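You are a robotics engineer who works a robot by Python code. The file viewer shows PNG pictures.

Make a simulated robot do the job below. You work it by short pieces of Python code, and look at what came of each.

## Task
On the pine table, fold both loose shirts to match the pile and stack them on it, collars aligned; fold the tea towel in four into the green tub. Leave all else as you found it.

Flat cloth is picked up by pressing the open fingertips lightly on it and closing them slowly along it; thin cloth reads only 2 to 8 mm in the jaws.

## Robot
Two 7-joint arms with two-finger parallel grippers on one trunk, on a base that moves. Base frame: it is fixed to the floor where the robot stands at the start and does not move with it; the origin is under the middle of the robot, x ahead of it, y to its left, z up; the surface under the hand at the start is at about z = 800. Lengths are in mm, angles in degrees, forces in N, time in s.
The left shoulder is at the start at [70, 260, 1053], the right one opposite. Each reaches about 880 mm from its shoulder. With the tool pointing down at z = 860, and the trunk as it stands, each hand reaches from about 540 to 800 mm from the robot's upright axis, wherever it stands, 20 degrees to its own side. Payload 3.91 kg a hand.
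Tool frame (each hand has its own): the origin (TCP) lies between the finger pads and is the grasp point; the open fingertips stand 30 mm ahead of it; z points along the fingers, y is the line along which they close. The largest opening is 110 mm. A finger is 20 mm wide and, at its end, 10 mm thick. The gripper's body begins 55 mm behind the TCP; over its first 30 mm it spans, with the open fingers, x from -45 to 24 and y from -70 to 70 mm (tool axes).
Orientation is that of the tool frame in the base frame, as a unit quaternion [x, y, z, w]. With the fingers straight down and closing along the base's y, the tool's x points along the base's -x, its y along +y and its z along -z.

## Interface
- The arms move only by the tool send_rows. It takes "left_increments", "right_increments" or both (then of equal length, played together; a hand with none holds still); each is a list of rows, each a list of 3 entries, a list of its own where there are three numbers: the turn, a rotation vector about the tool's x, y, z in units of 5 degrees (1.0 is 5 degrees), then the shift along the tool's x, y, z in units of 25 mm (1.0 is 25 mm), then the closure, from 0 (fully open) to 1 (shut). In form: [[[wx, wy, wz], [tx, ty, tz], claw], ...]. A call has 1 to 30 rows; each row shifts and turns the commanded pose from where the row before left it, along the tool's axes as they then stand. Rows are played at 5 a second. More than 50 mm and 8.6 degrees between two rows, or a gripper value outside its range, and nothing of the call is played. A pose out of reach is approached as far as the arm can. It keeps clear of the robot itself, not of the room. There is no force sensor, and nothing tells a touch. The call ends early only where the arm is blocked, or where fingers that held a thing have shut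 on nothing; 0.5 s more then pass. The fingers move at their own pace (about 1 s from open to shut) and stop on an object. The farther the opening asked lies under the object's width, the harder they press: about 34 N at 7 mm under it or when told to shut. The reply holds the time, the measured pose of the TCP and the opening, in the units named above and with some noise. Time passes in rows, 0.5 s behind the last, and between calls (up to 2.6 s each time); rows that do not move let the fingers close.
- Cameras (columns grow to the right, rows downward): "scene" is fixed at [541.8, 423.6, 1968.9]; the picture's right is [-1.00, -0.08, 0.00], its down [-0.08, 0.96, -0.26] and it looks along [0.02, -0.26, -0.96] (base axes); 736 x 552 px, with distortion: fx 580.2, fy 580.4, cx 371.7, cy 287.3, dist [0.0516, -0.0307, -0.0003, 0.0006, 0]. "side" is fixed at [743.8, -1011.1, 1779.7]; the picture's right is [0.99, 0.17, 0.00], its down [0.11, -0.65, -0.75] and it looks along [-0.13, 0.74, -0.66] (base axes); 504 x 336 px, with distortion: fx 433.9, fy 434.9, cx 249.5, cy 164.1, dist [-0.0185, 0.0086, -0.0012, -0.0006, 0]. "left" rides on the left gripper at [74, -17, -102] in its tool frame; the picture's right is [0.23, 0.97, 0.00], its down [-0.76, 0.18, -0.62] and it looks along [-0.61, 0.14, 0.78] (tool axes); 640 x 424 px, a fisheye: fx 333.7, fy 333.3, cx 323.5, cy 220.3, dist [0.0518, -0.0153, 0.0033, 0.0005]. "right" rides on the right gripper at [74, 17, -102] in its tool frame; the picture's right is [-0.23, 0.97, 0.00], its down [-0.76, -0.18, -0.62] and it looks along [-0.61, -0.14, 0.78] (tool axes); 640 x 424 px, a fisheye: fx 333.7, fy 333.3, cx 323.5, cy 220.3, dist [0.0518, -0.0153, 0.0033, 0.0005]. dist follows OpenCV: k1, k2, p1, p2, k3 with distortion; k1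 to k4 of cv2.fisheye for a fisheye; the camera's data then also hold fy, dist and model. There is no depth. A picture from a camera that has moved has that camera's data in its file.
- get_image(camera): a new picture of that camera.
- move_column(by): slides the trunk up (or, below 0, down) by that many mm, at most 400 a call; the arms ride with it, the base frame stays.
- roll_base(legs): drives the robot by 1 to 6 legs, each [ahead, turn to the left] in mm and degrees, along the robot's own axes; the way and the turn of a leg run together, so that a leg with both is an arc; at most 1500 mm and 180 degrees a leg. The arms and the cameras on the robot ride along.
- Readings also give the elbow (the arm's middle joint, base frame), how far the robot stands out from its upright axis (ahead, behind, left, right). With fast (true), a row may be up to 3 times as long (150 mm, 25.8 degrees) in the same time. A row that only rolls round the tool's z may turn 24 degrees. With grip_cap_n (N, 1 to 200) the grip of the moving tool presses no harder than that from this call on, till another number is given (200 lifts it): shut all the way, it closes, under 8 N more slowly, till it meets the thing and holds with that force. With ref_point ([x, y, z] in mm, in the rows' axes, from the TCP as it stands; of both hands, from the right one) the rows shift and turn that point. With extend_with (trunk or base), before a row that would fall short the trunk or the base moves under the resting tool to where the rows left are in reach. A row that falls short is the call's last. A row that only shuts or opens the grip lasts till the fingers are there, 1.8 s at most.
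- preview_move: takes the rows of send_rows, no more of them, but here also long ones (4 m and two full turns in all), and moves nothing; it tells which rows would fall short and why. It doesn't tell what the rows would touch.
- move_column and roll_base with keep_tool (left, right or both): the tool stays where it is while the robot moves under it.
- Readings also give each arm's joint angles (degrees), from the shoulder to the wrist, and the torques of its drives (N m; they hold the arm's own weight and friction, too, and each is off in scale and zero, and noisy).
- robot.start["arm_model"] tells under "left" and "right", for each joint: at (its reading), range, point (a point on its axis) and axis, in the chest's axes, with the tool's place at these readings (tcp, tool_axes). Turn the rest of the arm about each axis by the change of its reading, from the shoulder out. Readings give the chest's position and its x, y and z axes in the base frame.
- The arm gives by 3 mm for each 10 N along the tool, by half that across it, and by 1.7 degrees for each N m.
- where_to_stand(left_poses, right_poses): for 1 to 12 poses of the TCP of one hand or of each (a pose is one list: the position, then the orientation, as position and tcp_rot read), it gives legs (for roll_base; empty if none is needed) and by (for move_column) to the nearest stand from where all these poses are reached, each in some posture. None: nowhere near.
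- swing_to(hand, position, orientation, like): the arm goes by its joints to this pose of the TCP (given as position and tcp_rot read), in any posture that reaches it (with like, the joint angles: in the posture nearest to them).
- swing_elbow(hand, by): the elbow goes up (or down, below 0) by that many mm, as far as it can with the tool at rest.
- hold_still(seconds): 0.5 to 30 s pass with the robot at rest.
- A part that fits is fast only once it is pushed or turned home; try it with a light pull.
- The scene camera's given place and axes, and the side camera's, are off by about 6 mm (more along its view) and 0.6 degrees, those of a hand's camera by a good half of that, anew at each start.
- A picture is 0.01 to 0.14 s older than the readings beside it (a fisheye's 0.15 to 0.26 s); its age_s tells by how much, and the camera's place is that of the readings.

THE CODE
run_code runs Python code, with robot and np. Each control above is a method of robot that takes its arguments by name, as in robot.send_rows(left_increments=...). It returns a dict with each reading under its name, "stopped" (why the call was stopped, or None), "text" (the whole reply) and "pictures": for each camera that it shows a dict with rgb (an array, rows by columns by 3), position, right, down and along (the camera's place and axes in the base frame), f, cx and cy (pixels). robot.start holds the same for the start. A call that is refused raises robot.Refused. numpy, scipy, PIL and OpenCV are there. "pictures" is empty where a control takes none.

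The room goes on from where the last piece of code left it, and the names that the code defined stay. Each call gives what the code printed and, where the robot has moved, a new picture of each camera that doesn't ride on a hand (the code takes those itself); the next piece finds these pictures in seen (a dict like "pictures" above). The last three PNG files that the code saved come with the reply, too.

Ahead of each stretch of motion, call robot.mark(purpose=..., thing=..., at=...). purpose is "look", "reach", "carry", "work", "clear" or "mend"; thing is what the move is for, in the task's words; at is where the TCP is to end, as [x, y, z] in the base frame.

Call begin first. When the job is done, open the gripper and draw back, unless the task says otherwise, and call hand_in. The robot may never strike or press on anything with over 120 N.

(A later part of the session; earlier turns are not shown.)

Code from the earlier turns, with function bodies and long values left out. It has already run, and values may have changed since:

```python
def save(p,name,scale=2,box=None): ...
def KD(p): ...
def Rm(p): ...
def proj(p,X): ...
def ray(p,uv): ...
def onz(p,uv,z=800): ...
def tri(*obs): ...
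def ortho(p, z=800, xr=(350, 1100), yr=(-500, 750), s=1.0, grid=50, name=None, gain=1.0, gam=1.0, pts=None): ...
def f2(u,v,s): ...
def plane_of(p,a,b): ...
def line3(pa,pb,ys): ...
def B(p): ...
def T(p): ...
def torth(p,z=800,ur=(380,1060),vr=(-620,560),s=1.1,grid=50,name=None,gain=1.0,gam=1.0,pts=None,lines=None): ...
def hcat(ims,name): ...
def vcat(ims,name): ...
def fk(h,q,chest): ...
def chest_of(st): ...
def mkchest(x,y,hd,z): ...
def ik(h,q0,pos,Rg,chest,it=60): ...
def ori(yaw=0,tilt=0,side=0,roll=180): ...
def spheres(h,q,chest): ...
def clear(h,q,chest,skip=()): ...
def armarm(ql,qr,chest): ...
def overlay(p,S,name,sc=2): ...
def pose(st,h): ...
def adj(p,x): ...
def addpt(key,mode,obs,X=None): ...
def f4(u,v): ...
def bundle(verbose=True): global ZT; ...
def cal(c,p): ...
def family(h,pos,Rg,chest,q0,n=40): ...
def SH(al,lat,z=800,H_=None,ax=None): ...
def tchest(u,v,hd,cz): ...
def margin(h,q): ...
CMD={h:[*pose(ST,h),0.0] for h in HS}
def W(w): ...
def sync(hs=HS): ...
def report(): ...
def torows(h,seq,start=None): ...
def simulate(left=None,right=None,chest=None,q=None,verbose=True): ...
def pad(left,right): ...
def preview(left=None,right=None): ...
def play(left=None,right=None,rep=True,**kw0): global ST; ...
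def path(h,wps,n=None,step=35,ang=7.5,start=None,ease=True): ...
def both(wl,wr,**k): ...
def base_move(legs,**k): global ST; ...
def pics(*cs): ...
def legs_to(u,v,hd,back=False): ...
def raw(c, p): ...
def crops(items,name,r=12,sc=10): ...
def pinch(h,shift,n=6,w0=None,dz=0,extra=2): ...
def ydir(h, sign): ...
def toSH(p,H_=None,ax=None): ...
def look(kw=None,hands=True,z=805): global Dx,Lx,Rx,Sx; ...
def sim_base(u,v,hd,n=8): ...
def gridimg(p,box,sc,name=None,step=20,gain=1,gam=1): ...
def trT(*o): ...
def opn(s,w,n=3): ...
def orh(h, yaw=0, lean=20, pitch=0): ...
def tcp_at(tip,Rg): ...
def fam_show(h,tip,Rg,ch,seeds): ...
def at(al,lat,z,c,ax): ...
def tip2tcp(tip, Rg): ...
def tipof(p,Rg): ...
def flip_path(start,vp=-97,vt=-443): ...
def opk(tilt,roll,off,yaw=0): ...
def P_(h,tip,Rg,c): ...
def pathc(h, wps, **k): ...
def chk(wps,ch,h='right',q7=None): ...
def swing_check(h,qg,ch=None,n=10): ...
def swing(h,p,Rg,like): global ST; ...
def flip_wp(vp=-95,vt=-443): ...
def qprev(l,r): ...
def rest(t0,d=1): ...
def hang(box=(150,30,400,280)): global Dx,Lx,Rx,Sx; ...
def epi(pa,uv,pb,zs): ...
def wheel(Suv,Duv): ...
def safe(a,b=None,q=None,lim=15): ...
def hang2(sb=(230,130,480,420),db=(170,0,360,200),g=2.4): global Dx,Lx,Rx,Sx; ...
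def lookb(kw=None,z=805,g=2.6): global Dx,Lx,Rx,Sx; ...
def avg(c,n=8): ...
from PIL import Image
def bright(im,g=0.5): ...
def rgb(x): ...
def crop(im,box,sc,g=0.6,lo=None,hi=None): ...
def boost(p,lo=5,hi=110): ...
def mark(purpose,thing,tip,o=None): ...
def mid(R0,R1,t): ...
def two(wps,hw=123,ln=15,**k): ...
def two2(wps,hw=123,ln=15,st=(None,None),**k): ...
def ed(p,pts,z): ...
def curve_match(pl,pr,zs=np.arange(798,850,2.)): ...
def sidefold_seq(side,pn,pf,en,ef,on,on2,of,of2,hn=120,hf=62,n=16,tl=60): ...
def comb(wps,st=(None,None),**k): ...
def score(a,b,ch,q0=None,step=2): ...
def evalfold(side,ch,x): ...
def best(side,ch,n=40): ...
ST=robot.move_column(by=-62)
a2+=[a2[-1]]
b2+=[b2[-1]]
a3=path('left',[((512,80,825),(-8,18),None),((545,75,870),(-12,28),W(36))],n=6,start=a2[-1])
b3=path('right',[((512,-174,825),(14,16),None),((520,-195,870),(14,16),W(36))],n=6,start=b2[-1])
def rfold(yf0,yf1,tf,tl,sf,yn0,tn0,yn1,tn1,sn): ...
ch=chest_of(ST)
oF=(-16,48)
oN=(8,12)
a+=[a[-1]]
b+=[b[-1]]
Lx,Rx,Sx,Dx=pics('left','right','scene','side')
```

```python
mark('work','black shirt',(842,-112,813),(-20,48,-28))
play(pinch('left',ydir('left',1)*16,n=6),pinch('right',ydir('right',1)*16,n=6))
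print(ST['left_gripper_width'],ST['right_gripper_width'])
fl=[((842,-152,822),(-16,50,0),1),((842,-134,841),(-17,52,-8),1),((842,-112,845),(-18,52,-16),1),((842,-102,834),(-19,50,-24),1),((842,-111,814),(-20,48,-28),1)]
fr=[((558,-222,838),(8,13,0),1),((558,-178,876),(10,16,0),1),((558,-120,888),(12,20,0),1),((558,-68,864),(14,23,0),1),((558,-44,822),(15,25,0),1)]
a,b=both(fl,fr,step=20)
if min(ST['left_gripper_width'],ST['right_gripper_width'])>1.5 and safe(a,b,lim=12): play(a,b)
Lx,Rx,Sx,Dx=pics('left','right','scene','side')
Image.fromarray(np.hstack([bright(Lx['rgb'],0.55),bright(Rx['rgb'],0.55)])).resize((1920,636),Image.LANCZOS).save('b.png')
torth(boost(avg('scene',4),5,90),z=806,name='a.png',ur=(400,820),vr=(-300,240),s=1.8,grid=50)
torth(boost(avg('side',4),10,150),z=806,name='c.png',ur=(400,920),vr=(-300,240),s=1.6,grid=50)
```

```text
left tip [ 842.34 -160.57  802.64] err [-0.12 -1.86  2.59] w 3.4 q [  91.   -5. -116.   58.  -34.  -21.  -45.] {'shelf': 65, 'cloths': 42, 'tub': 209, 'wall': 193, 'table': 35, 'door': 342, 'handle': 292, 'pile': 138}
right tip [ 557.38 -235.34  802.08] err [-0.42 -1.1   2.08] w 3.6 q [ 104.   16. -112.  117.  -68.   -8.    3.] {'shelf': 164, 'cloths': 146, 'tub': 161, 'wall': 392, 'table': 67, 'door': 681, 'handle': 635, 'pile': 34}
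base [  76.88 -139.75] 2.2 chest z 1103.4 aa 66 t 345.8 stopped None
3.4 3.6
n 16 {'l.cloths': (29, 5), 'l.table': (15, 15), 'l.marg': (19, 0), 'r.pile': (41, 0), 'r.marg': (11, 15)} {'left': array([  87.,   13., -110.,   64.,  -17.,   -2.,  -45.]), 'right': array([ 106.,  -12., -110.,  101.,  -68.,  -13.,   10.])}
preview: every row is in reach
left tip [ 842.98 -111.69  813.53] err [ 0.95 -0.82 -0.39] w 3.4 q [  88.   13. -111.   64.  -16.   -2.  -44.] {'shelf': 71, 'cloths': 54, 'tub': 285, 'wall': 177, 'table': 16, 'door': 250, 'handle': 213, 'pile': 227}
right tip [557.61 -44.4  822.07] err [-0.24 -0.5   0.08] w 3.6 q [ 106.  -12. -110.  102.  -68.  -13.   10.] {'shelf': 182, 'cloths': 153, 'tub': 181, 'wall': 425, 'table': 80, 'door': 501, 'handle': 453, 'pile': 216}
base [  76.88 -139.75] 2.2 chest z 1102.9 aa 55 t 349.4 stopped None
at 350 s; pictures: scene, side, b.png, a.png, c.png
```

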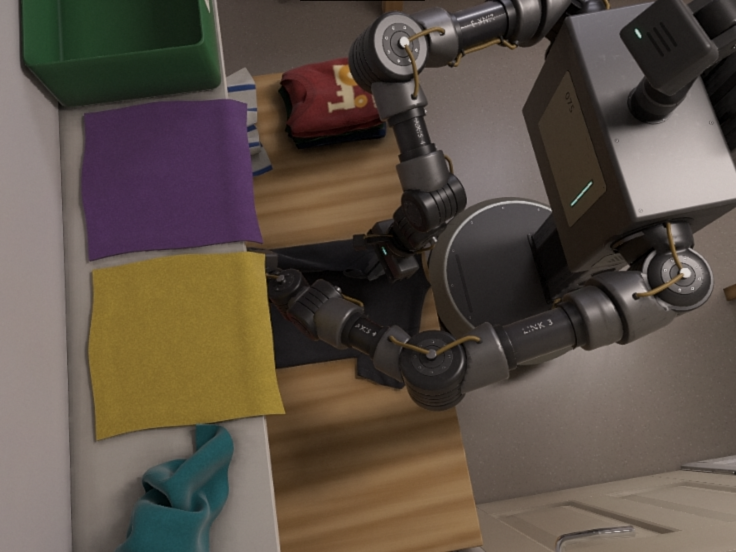

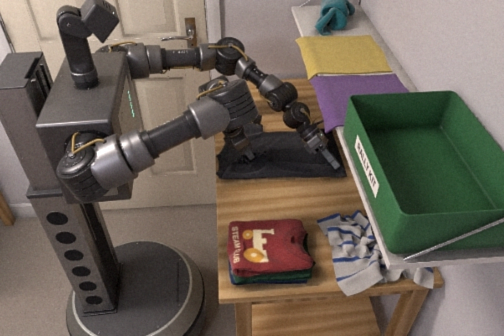

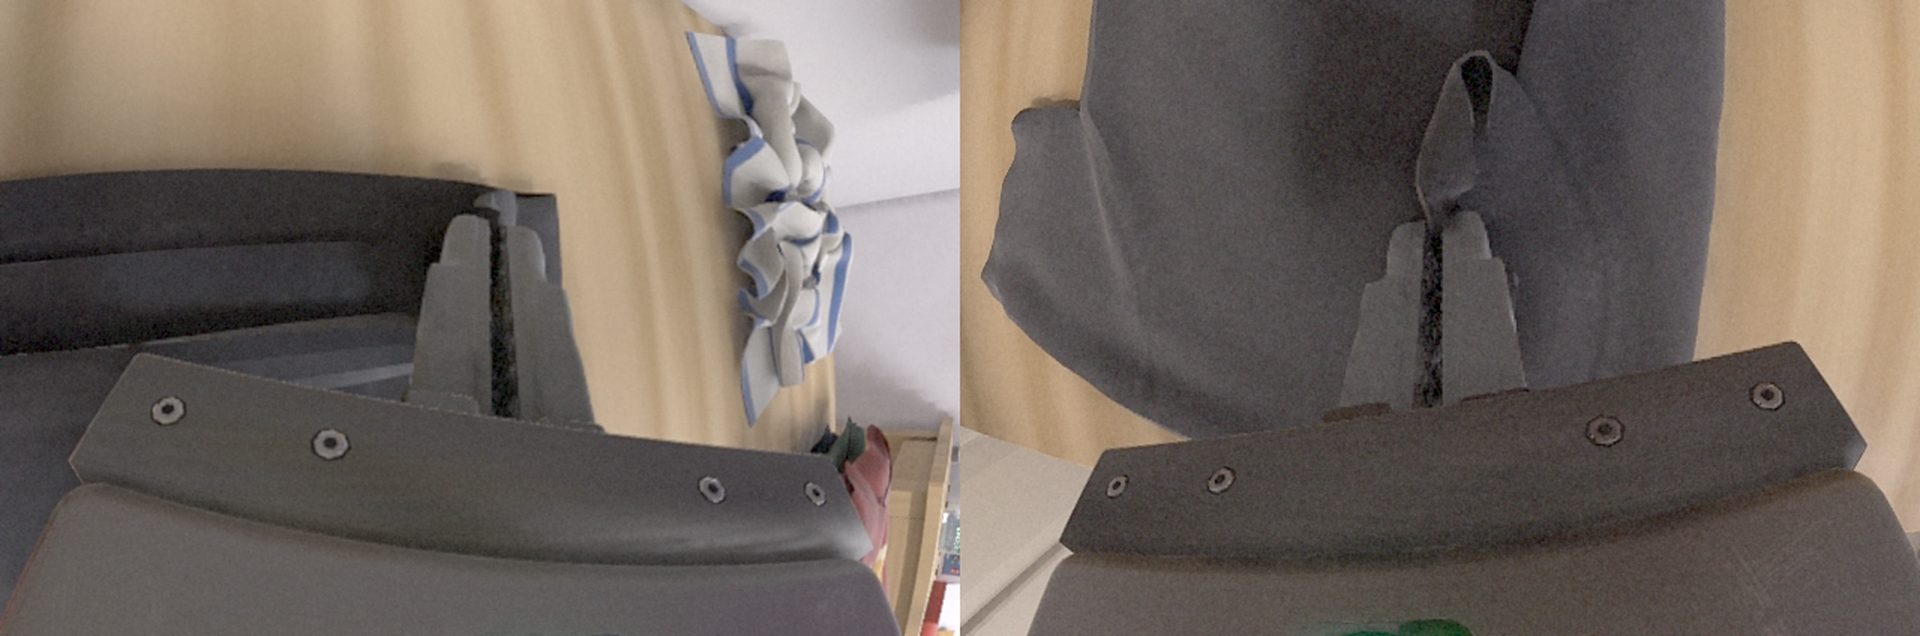

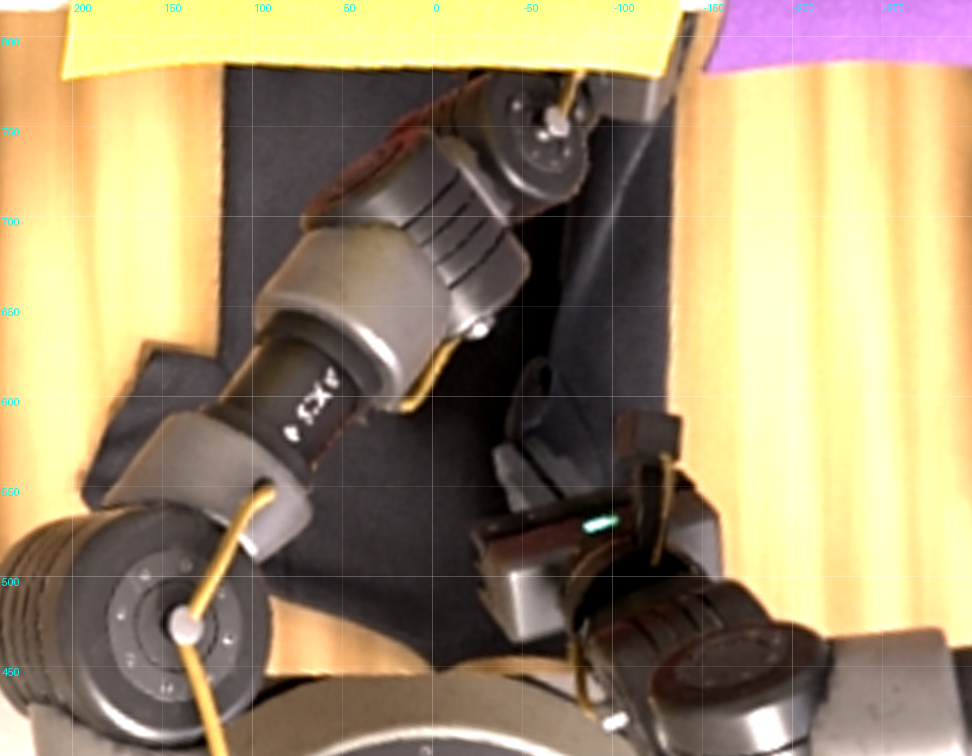

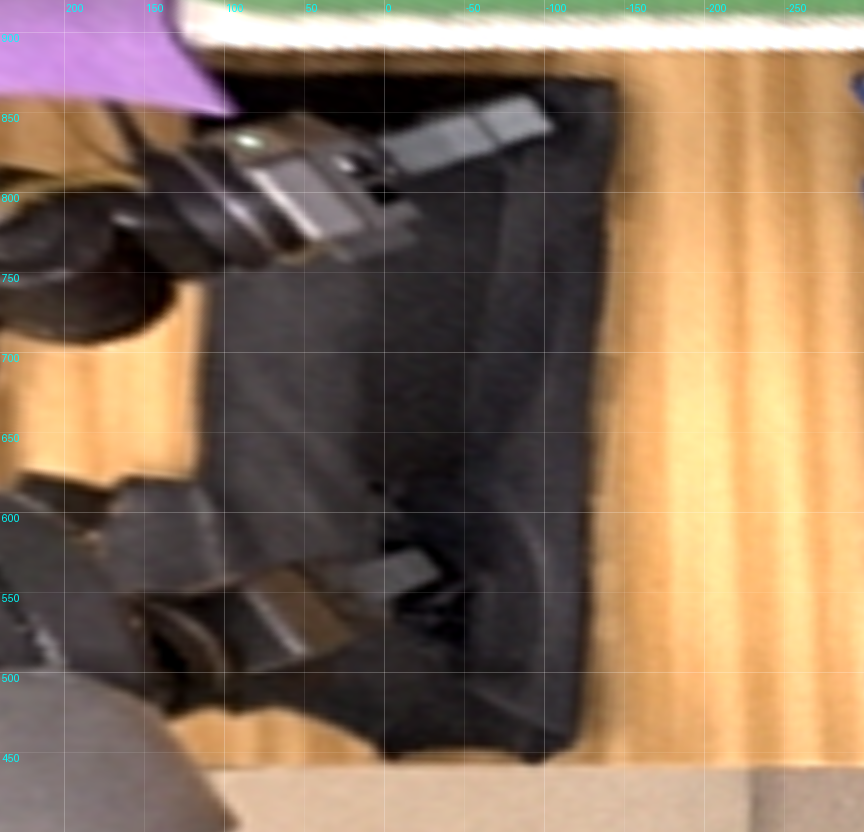

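```python
a=path('left',[((842,-100,822),(-20,48,-28),1),((842,-91,816),(-20,48,-28),1)],n=5); b=path('right',[((558,-41,816),(15,25,0),1)],n=5)
if safe(a,b,lim=12): play(a,b)
A={c_:avg(c_,4) for c_ in ['left','right','scene','side']}
hcat([torth(boost(A['left'],5,110),z=808,ur=(760,900),vr=(-180,0),s=4,grid=20),torth(boost(A['right'],5,110),z=808,ur=(480,700),vr=(-180,60),s=3.2,grid=20)],'a.png')
torth(boost(A['side'],10,150),z=806,name='c.png',ur=(420,900),vr=(-200,160),s=2,grid=20)
```

```text
n 5 {'l.cloths': (48, 2), 'l.table': (17, 4), 'l.marg': (35, 3), 'r.marg': (11, 0)} {'left': array([  88.,   16., -112.,   66.,  -16.,   -1.,  -45.]), 'right': array([ 106.,  -12., -111.,  101.,  -68.,  -14.,   10.])}
preview: every row is in reach
left tip [842.29 -91.32 814.83] err [ 0.26 -0.45 -1.09] w 3.4 q [  88.   16. -111.   66.  -16.   -2.  -45.] {'shelf': 72, 'cloths': 55, 'tub': 300, 'wall': 177, 'table': 16, 'door': 233, 'handle': 196, 'pile': 248}
right tip [558.11 -41.54 815.47] err [ 0.27 -0.64 -0.52] w 3.6 q [ 106.  -12. -111.  101.  -68.  -14.   10.] {'shelf': 180, 'cloths': 151, 'tub': 181, 'wall': 424, 'table': 73, 'door': 498, 'handle': 452, 'pile': 217}
base [  76.88 -139.75] 2.2 chest z 1102.8 aa 69 t 351.1 stopped None
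at 351 s; pictures: scene, side, a.png, c.png
```

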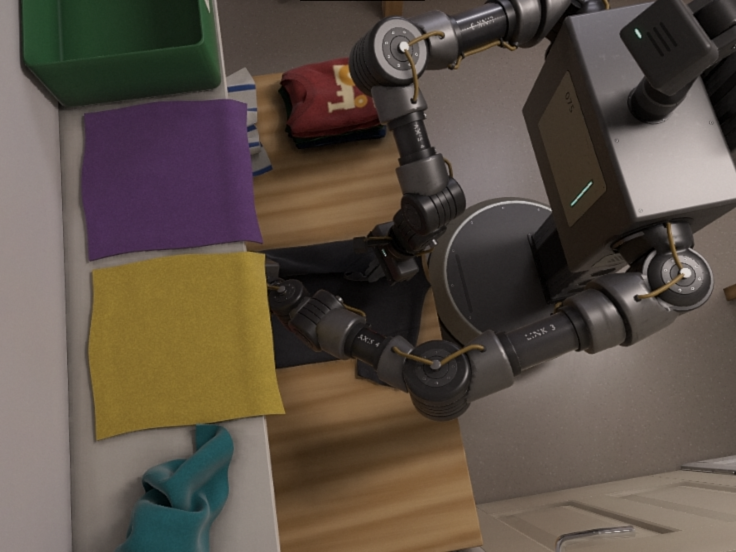

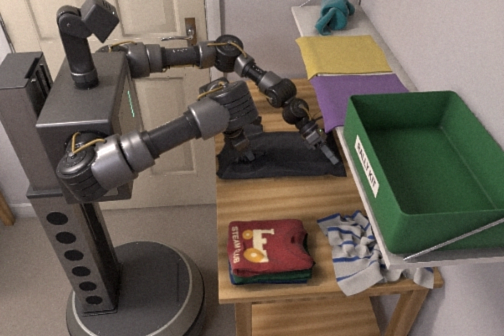

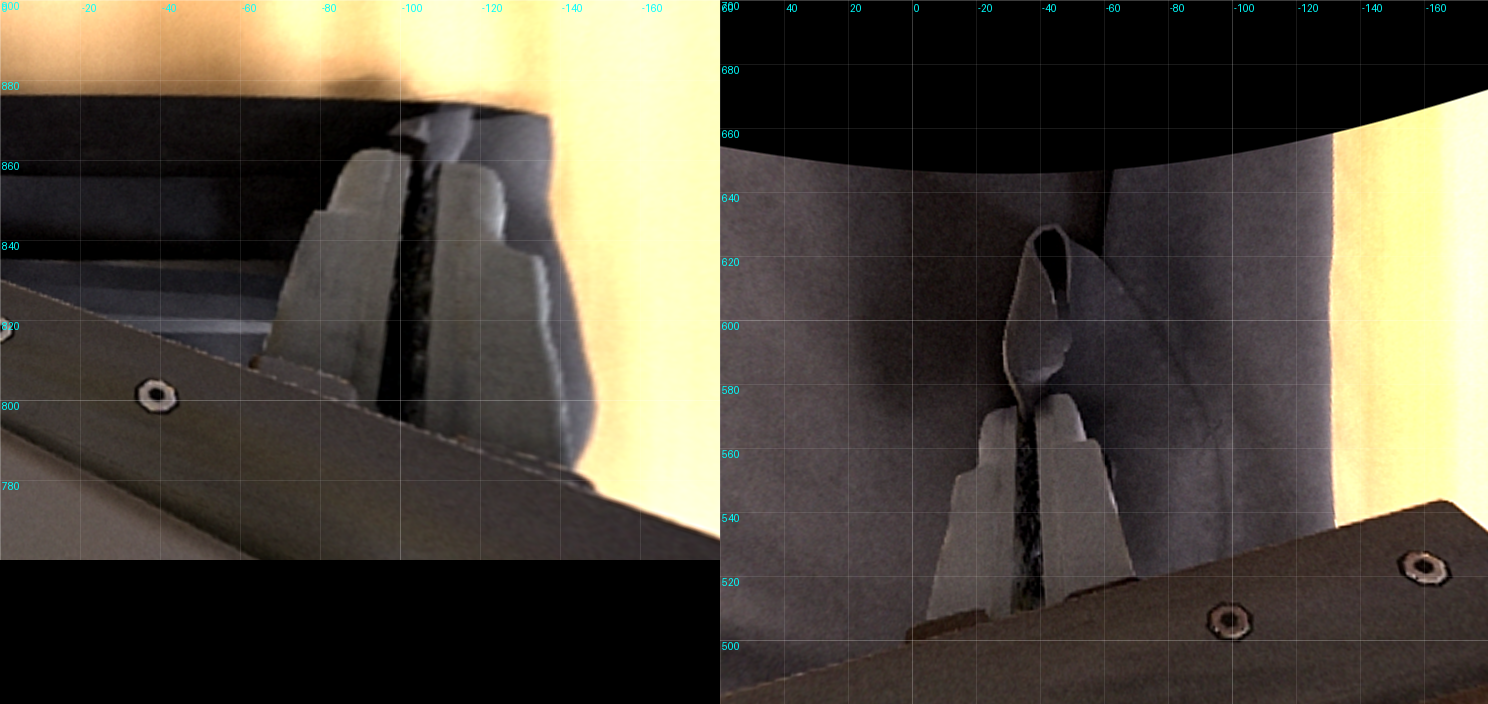

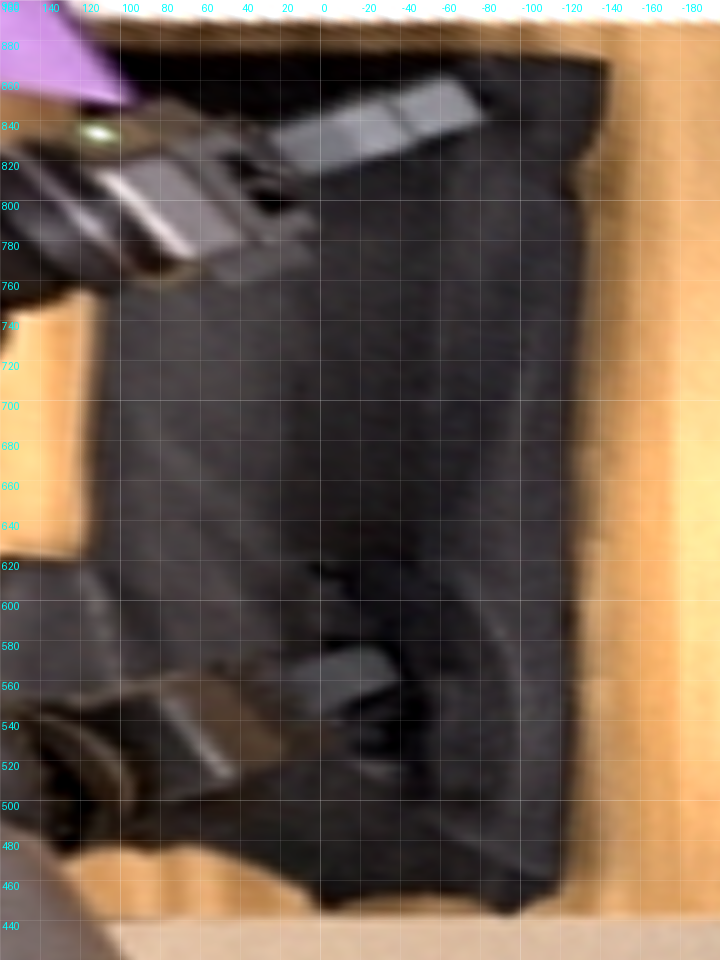

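```python
oF=(-20,48,-28); oN=(15,25,0)
a=path('left',[((842,-84,816),oF,1)],n=2); b=[tuple(CMD['right'])]*2
a+=opn(a[-1],24,n=4); b+=opn(b[-1],24,n=4)
a2=path('left',[((842,-66,820),(-20,48,-22),W(24)),((842,-35,822),(-20,48,-12),W(24)),((835,-20,850),(-20,50,-5),W(26)),((790,20,872),(-18,48,0),W(30))],n=12,start=a[-1])
b2=path('right',[((558,-24,819),(15,25,0),W(24)),((558,12,819),(17,25,0),W(24)),((560,20,845),(18,26,0),W(26)),((580,0,880),(20,30,0),W(30))],n=12,start=b[-1])
mark('clear','black shirt',(790,20,872),(-18,48))
if safe(a+a2,b+b2,lim=12): play(a+a2,b+b2)
A={c_:avg(c_,4) for c_ in ['left','right','scene','side']}
Image.fromarray(np.hstack([bright(A['left']['rgb'],0.55),bright(A['right']['rgb'],0.55)])).resize((1920,636),Image.LANCZOS).save('b.png')
torth(boost(A['side'],10,150),z=806,name='c.png',ur=(420,900),vr=(-200,220),s=2,grid=20)
```

```text
n 18 {'l.shelf': (45, 17), 'l.cloths': (24, 12), 'l.table': (17, 0), 'l.marg': (27, 16), 'r.marg': (4, 10), 'aa': (15, 16)} {'left': array([ 105.,   25., -120.,   94.,  -32.,  -24.,  -46.]), 'right': array([ 112.,  -14., -107.,   96.,  -67.,  -11.,    3.])}
preview: every row is in reach
left tip [790.79  19.68 871.48] err [ 0.84 -0.22 -0.51] w 30.4 q [ 105.   25. -120.   93.  -32.  -23.  -46.] {'shelf': 45, 'cloths': 42, 'tub': 339, 'wall': 244, 'table': 104, 'door': 174, 'handle': 168, 'pile': 319}
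right tip [580.01  -0.29 879.63] err [-0.01 -0.38 -0.38] w 29.6 q [ 112.  -14. -107.   96.  -67.  -11.    3.] {'shelf': 151, 'cloths': 121, 'tub': 202, 'wall': 416, 'table': 133, 'door': 463, 'handle': 417, 'pile': 264}
base [  76.88 -139.75] 2.2 chest z 1102.1 aa 16 t 359.9 stopped None
at 360 s; pictures: scene, side, b.png, c.png
```

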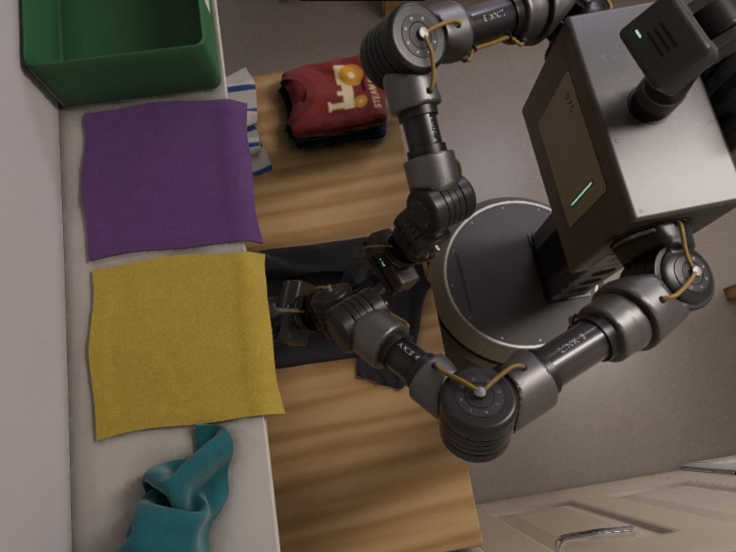

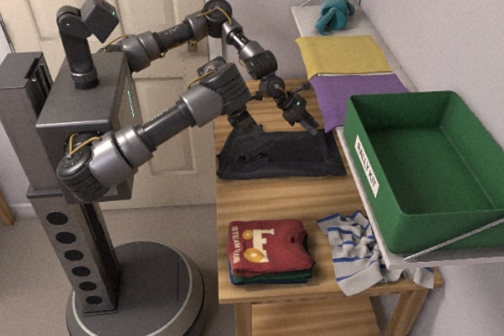

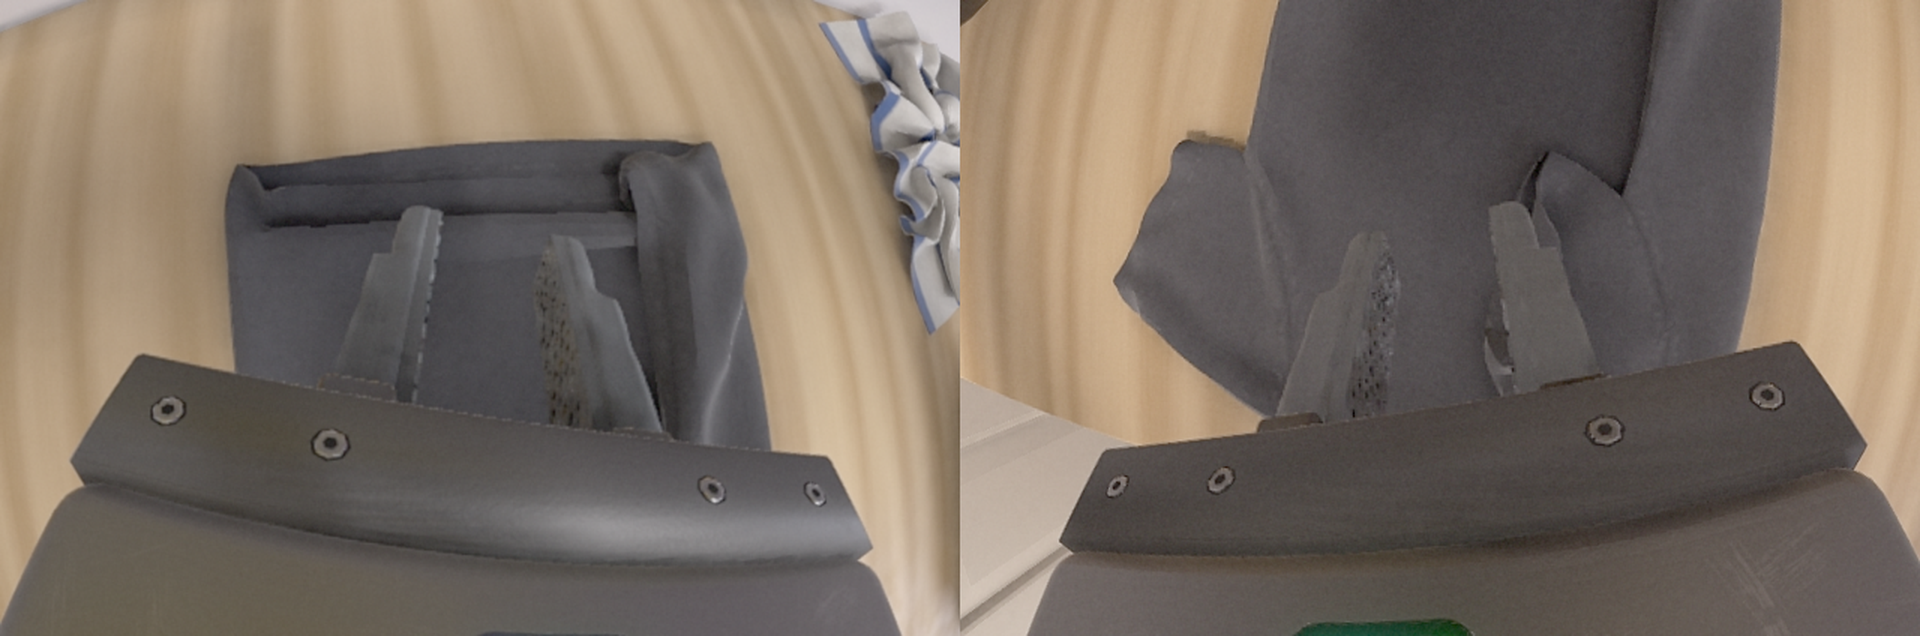

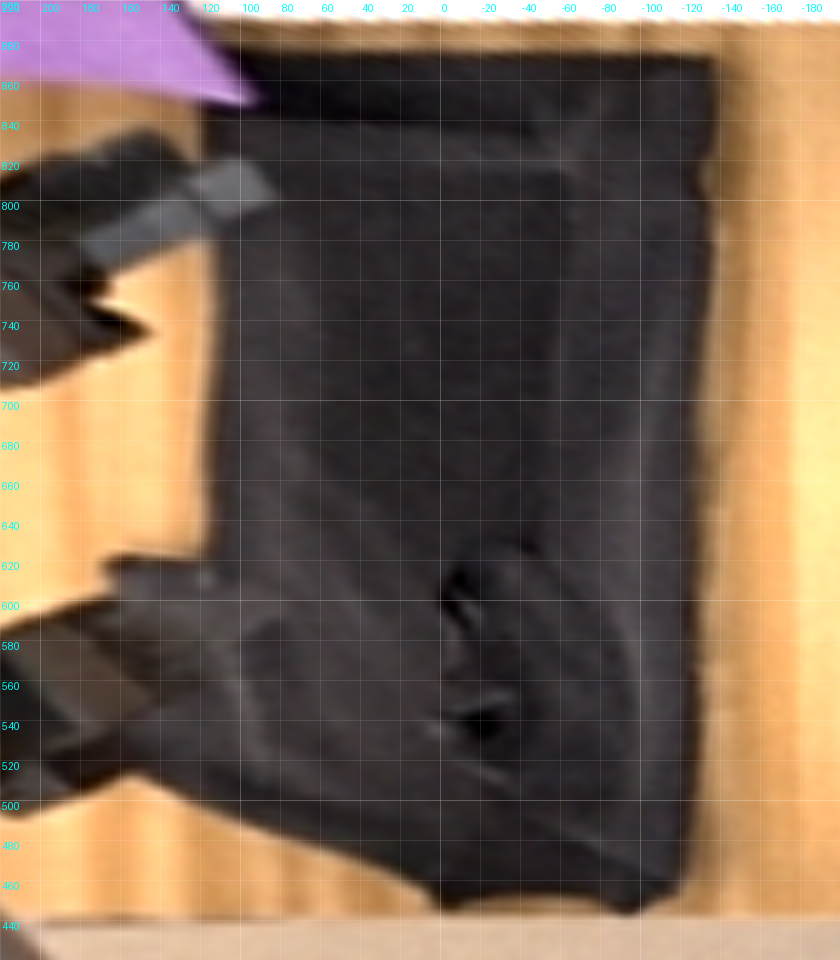

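```python
hcat([torth(boost(A['left'],5,110),z=805,ur=(760,900),vr=(-160,150),s=3.2,grid=20),torth(boost(A['right'],5,110),z=805,ur=(480,700),vr=(-150,220),s=2.4,grid=20)],'a.png')
def lfold(yf0,yf1,tf,tl,sf,yn0,tn0,yn1,tn1,sn):
    return sidefold_seq(1,(560,146),(845,82),(560,-45),(845,5),(yn0,tn0,0),(yn1,tn1,sn),(yf0,tf,0),(yf1,tf,sf),hn=95,hf=36,tl=tl)
for st in [(77,-140,10,1102),(77,-140,13,1102),(95,-138,11,1102)]:
    ch=tchest(*st); print(st)
    for x in [(25,25,50,55,22,-8,14,-15,27,0),(32,28,52,57,22,-8,14,-20,30,0),(18,20,52,57,22,-8,14,-20,30,0)]:
        a,b=lfold(*x); w=score(a,b,ch); print(x,{k:round(v) for k,v in w.items() if v<45})
sim_base(77,-140,13)
```

```text
(77, -140, 10, 1102)
(25, 25, 50, 55, 22, -8, 14, -15, 27, 0) {'r.cloths': 25, 'r.table': 44, 'r.marg': 15}
(32, 28, 52, 57, 22, -8, 14, -20, 30, 0) {'r.cloths': 31, 'r.table': 41, 'r.marg': 27}
(18, 20, 52, 57, 22, -8, 14, -20, 30, 0) {'r.cloths': 34, 'r.table': 41, 'r.marg': 5}
(77, -140, 13, 1102)
(25, 25, 50, 55, 22, -8, 14, -15, 27, 0) {'r.shelf': 43, 'r.cloths': 22, 'r.table': 44, 'r.marg': 29}
(32, 28, 52, 57, 22, -8, 14, -20, 30, 0) {'r.cloths': 28, 'r.table': 41, 'r.marg': 40}
(18, 20, 52, 57, 22, -8, 14, -20, 30, 0) {'r.cloths': 31, 'r.table': 41, 'r.marg': 20}
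(95, -138, 11, 1102)
(25, 25, 50, 55, 22, -8, 14, -15, 27, 0) {'r.shelf': 41, 'r.cloths': 20, 'r.table': 44, 'r.marg': 25}
(32, 28, 52, 57, 22, -8, 14, -20, 30, 0) {'r.cloths': 27, 'r.table': 41, 'r.marg': 36}
(18, 20, 52, 57, 22, -8, 14, -20, 30, 0) {'r.cloths': 29, 'r.table': 41, 'r.marg': 15}
base sweep {'lshelf': 45, 'lcloths': 42}
at 360 s; pictures: a.png
```

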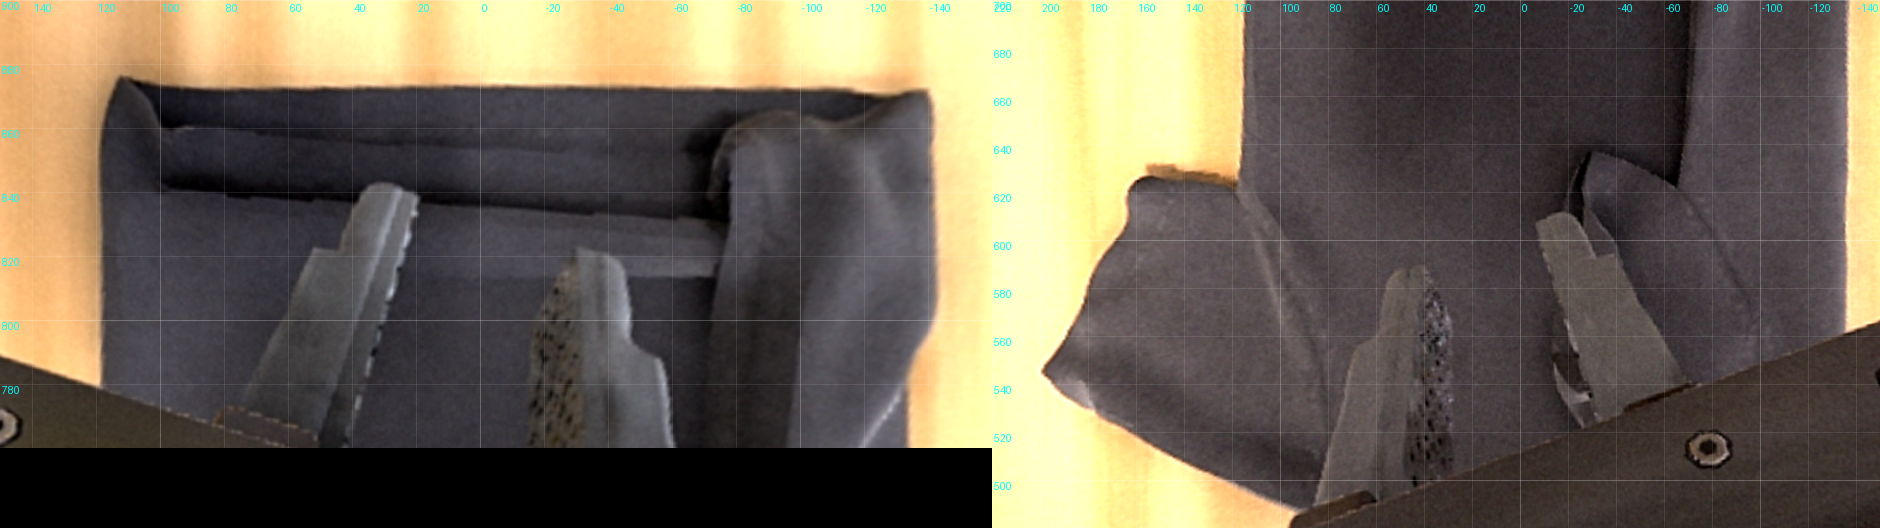

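```python
oF=(25,51); oN=(-8,14)
mark('reach','black shirt',(845,97,800),oF)
base_move([[0.,11.]])
a=path('left',[((660,175,885),(-5,38),W(38)),((568,168,850),(-8,18),W(38)),((560,162,800),oN,W(38))],n=17)
b=path('right',[((590,10,880),(30,36),W(34)),((760,70,862),(27,50),W(38)),((840,95,828),oF,W(38)),((845,97,800),oF,W(38))],n=17)
b=[tuple(CMD['right'])]*2+b
a,b=pad(a,b); a+=[a[-1]]; b+=[b[-1]]
if safe(a,b,lim=12): play(a,b)
Lx,Rx,Sx,Dx=pics('left','right','scene','side')
Image.fromarray(np.hstack([bright(Lx['rgb'],0.55),bright(Rx['rgb'],0.55)])).resize((1920,636),Image.LANCZOS).save('b.png')
```

```text
left tip [747.83 152.69 870.5 ] err [0. 0. 0.] w 30.4 q [ 105.   25. -120.   93.  -32.  -24.  -46.] {'shelf': 62, 'cloths': 46, 'tub': 449, 'wall': 288, 'table': 104, 'door': 106, 'handle': 101, 'pile': 434}
right tip [544.72  92.86 879.92] err [0. 0. 0.] w 29.6 q [ 112.  -14. -107.   96.  -67.  -11.    3.] {'shelf': 182, 'cloths': 152, 'tub': 214, 'wall': 448, 'table': 133, 'door': 384, 'handle': 330, 'pile': 256}
base [  74.94 -140.91] 13.3 chest z 1102.2 aa 15 t 361.2 stopped None
n 20 {'l.cloths': (45, 0), 'l.marg': (23, 16), 'r.cloths': (28, 15), 'r.table': (29, 18), 'r.marg': (9, 0), 'aa': (12, 1)} {'left': array([ 109.,   25., -124.,  110.,  -54.,   -4.,  -30.]), 'right': array([  90.,  -13., -125.,   42.,  -33.,  -16.,  -38.])}
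preview: every row is in reach
left tip [559.96 162.51 802.36] err [-0.21  0.44  2.37] w 37.4 q [ 109.   25. -124.  110.  -54.   -4.  -30.] {'shelf': 178, 'cloths': 155, 'tub': 493, 'wall': 395, 'table': 67, 'door': 103, 'handle': 117, 'pile': 435}
right tip [843.79  98.18 802.15] err [-1.3   1.01  2.05] w 38.0 q [  89.  -12. -122.   43.  -33.  -17.  -41.] {'shelf': 70, 'cloths': 49, 'tub': 187, 'wall': 192, 'table': 31, 'door': 383, 'handle': 471, 'pile': 178}
base [  74.91 -141.01] 13.3 chest z 1101.4 aa 82 t 365.9 stopped None
at 366 s; pictures: scene, side, b.png
```

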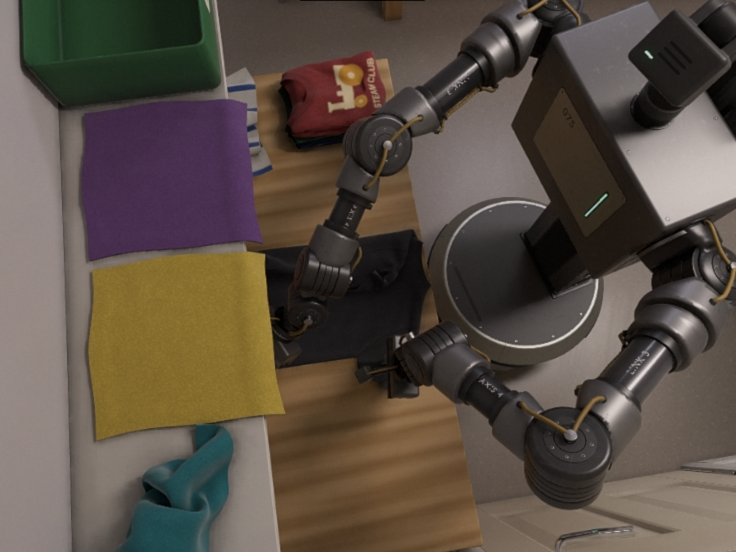

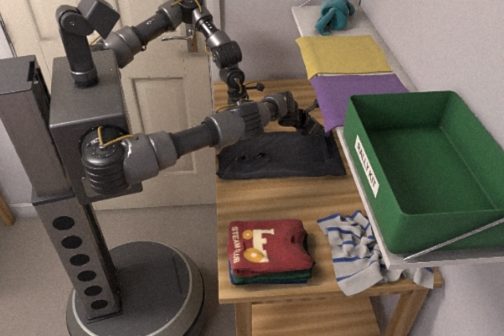

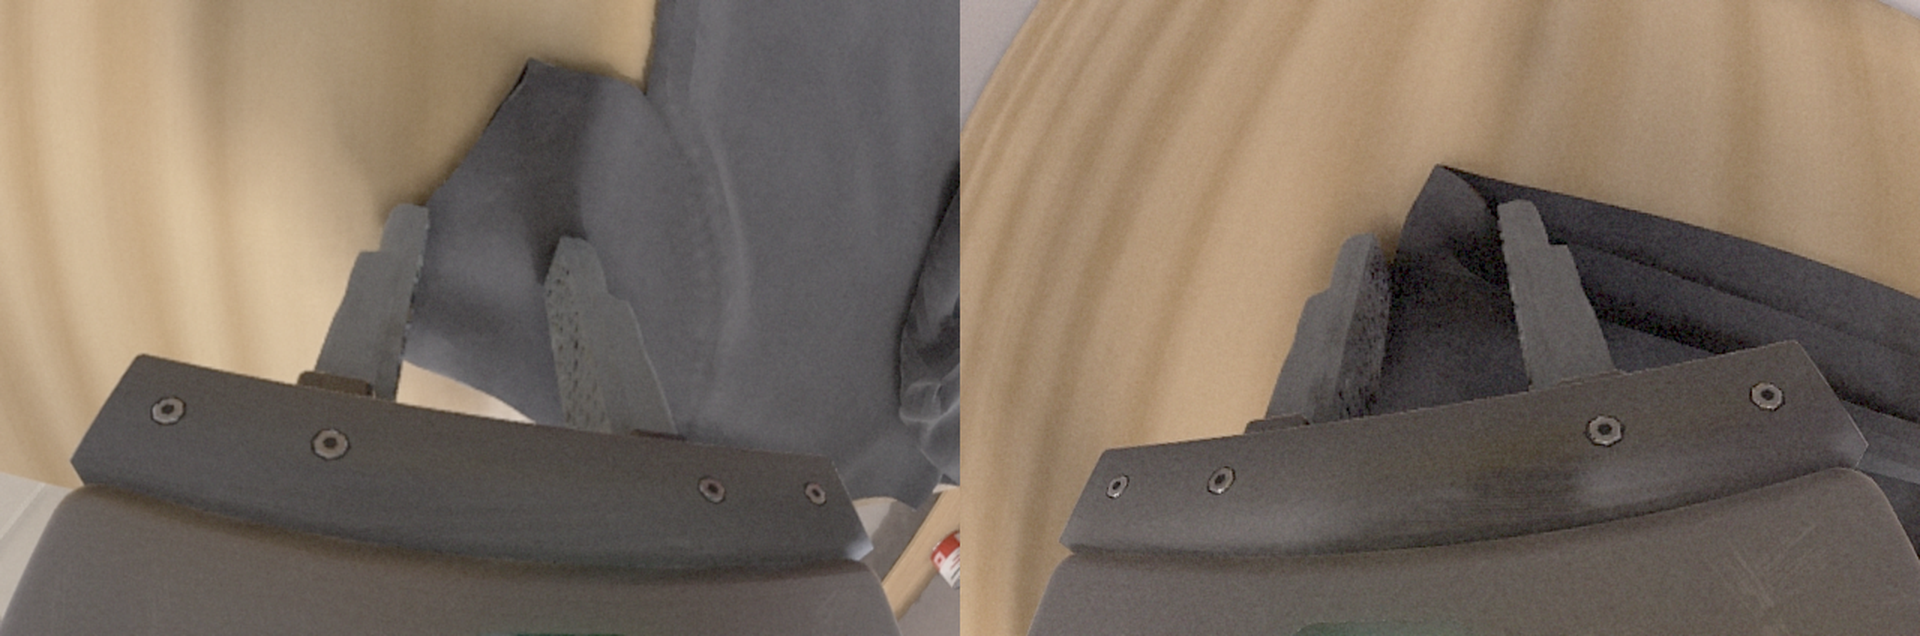

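```python
mark('work','black shirt',(848,-16,816),(25,50,22))
play(pinch('left',ydir('left',-1)*16,n=6),pinch('right',ydir('right',-1)*16,n=6))
fl=[((558,134,838),(-8,15,0),1),((558,90,878),(-10,18,0),1),((558,32,892),(-12,22,0),1),((558,-20,870),(-15,26,0),1),((558,-42,830),(-17,28,0),1)]
fr=[((850,72,822),(25,53,0),1),((849,48,843),(25,55,7),1),((848,16,848),(25,55,14),1),((847,-8,836),(25,52,20),1),((846,-14,817),(25,50,22),1)]
a,b=both(fl,fr,step=20)
if min(ST['left_gripper_width'],ST['right_gripper_width'])>1.5 and safe(a,b,lim=12): play(a,b)
A={c_:avg(c_,4) for c_ in ['left','right','scene','side']}
Image.fromarray(np.hstack([bright(A['left']['rgb'],0.55),bright(A['right']['rgb'],0.55)])).resize((1920,636),Image.LANCZOS).save('b.png')
hcat([torth(boost(A['right'],5,110),z=808,ur=(760,900),vr=(-150,90),s=3.5,grid=20),torth(boost(A['left'],5,110),z=808,ur=(480,700),vr=(-160,90),s=3.2,grid=20)],'a.png')
torth(boost(A['scene'],5,90),z=806,name='c.png',ur=(420,800),vr=(-200,160),s=2.2,grid=20)
```

```text
left tip [557.88 146.72 802.46] err [-0.05  0.52  2.47] w 3.6 q [ 109.   23. -123.  110.  -54.   -5.  -27.] {'shelf': 179, 'cloths': 156, 'tub': 480, 'wall': 397, 'table': 67, 'door': 114, 'handle': 124, 'pile': 419}
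right tip [850.49  83.85 802.2 ] err [-1.5   1.31  2.05] w 3.1 q [  90.  -10. -122.   45.  -33.  -18.  -41.] {'shelf': 66, 'cloths': 46, 'tub': 174, 'wall': 185, 'table': 30, 'door': 397, 'handle': 485, 'pile': 173}
base [  74.91 -141.01] 13.3 chest z 1101.4 aa 84 t 367.9 stopped None
n 16 {'l.marg': (25, 0), 'r.shelf': (37, 10), 'r.cloths': (17, 8), 'r.table': (24, 15), 'r.marg': (14, 0)} {'left': array([ 110.,    2., -116.,  115.,  -55.,  -20.,   -9.]), 'right': array([  92.,   16., -118.,   72.,  -17.,  -16.,  -36.])}
preview: every row is in reach
left tip [557.07 -42.07 830.51] err [-0.89 -0.1   0.52] w 3.6 q [ 110.    2. -115.  116.  -56.  -20.   -9.] {'shelf': 187, 'cloths': 160, 'tub': 348, 'wall': 434, 'table': 86, 'door': 248, 'handle': 240, 'pile': 246}
right tip [845.39 -13.82 817.23] err [-0.65  0.04  0.12] w 3.1 q [  91.   17. -116.   73.  -17.  -17.  -38.] {'shelf': 53, 'cloths': 40, 'tub': 101, 'wall': 177, 'table': 23, 'door': 520, 'handle': 587, 'pile': 139}
base [  74.91 -141.01] 13.3 chest z 1102.6 aa 106 t 371.7 stopped None
at 372 s; pictures: scene, side, b.png, a.png, c.png
```

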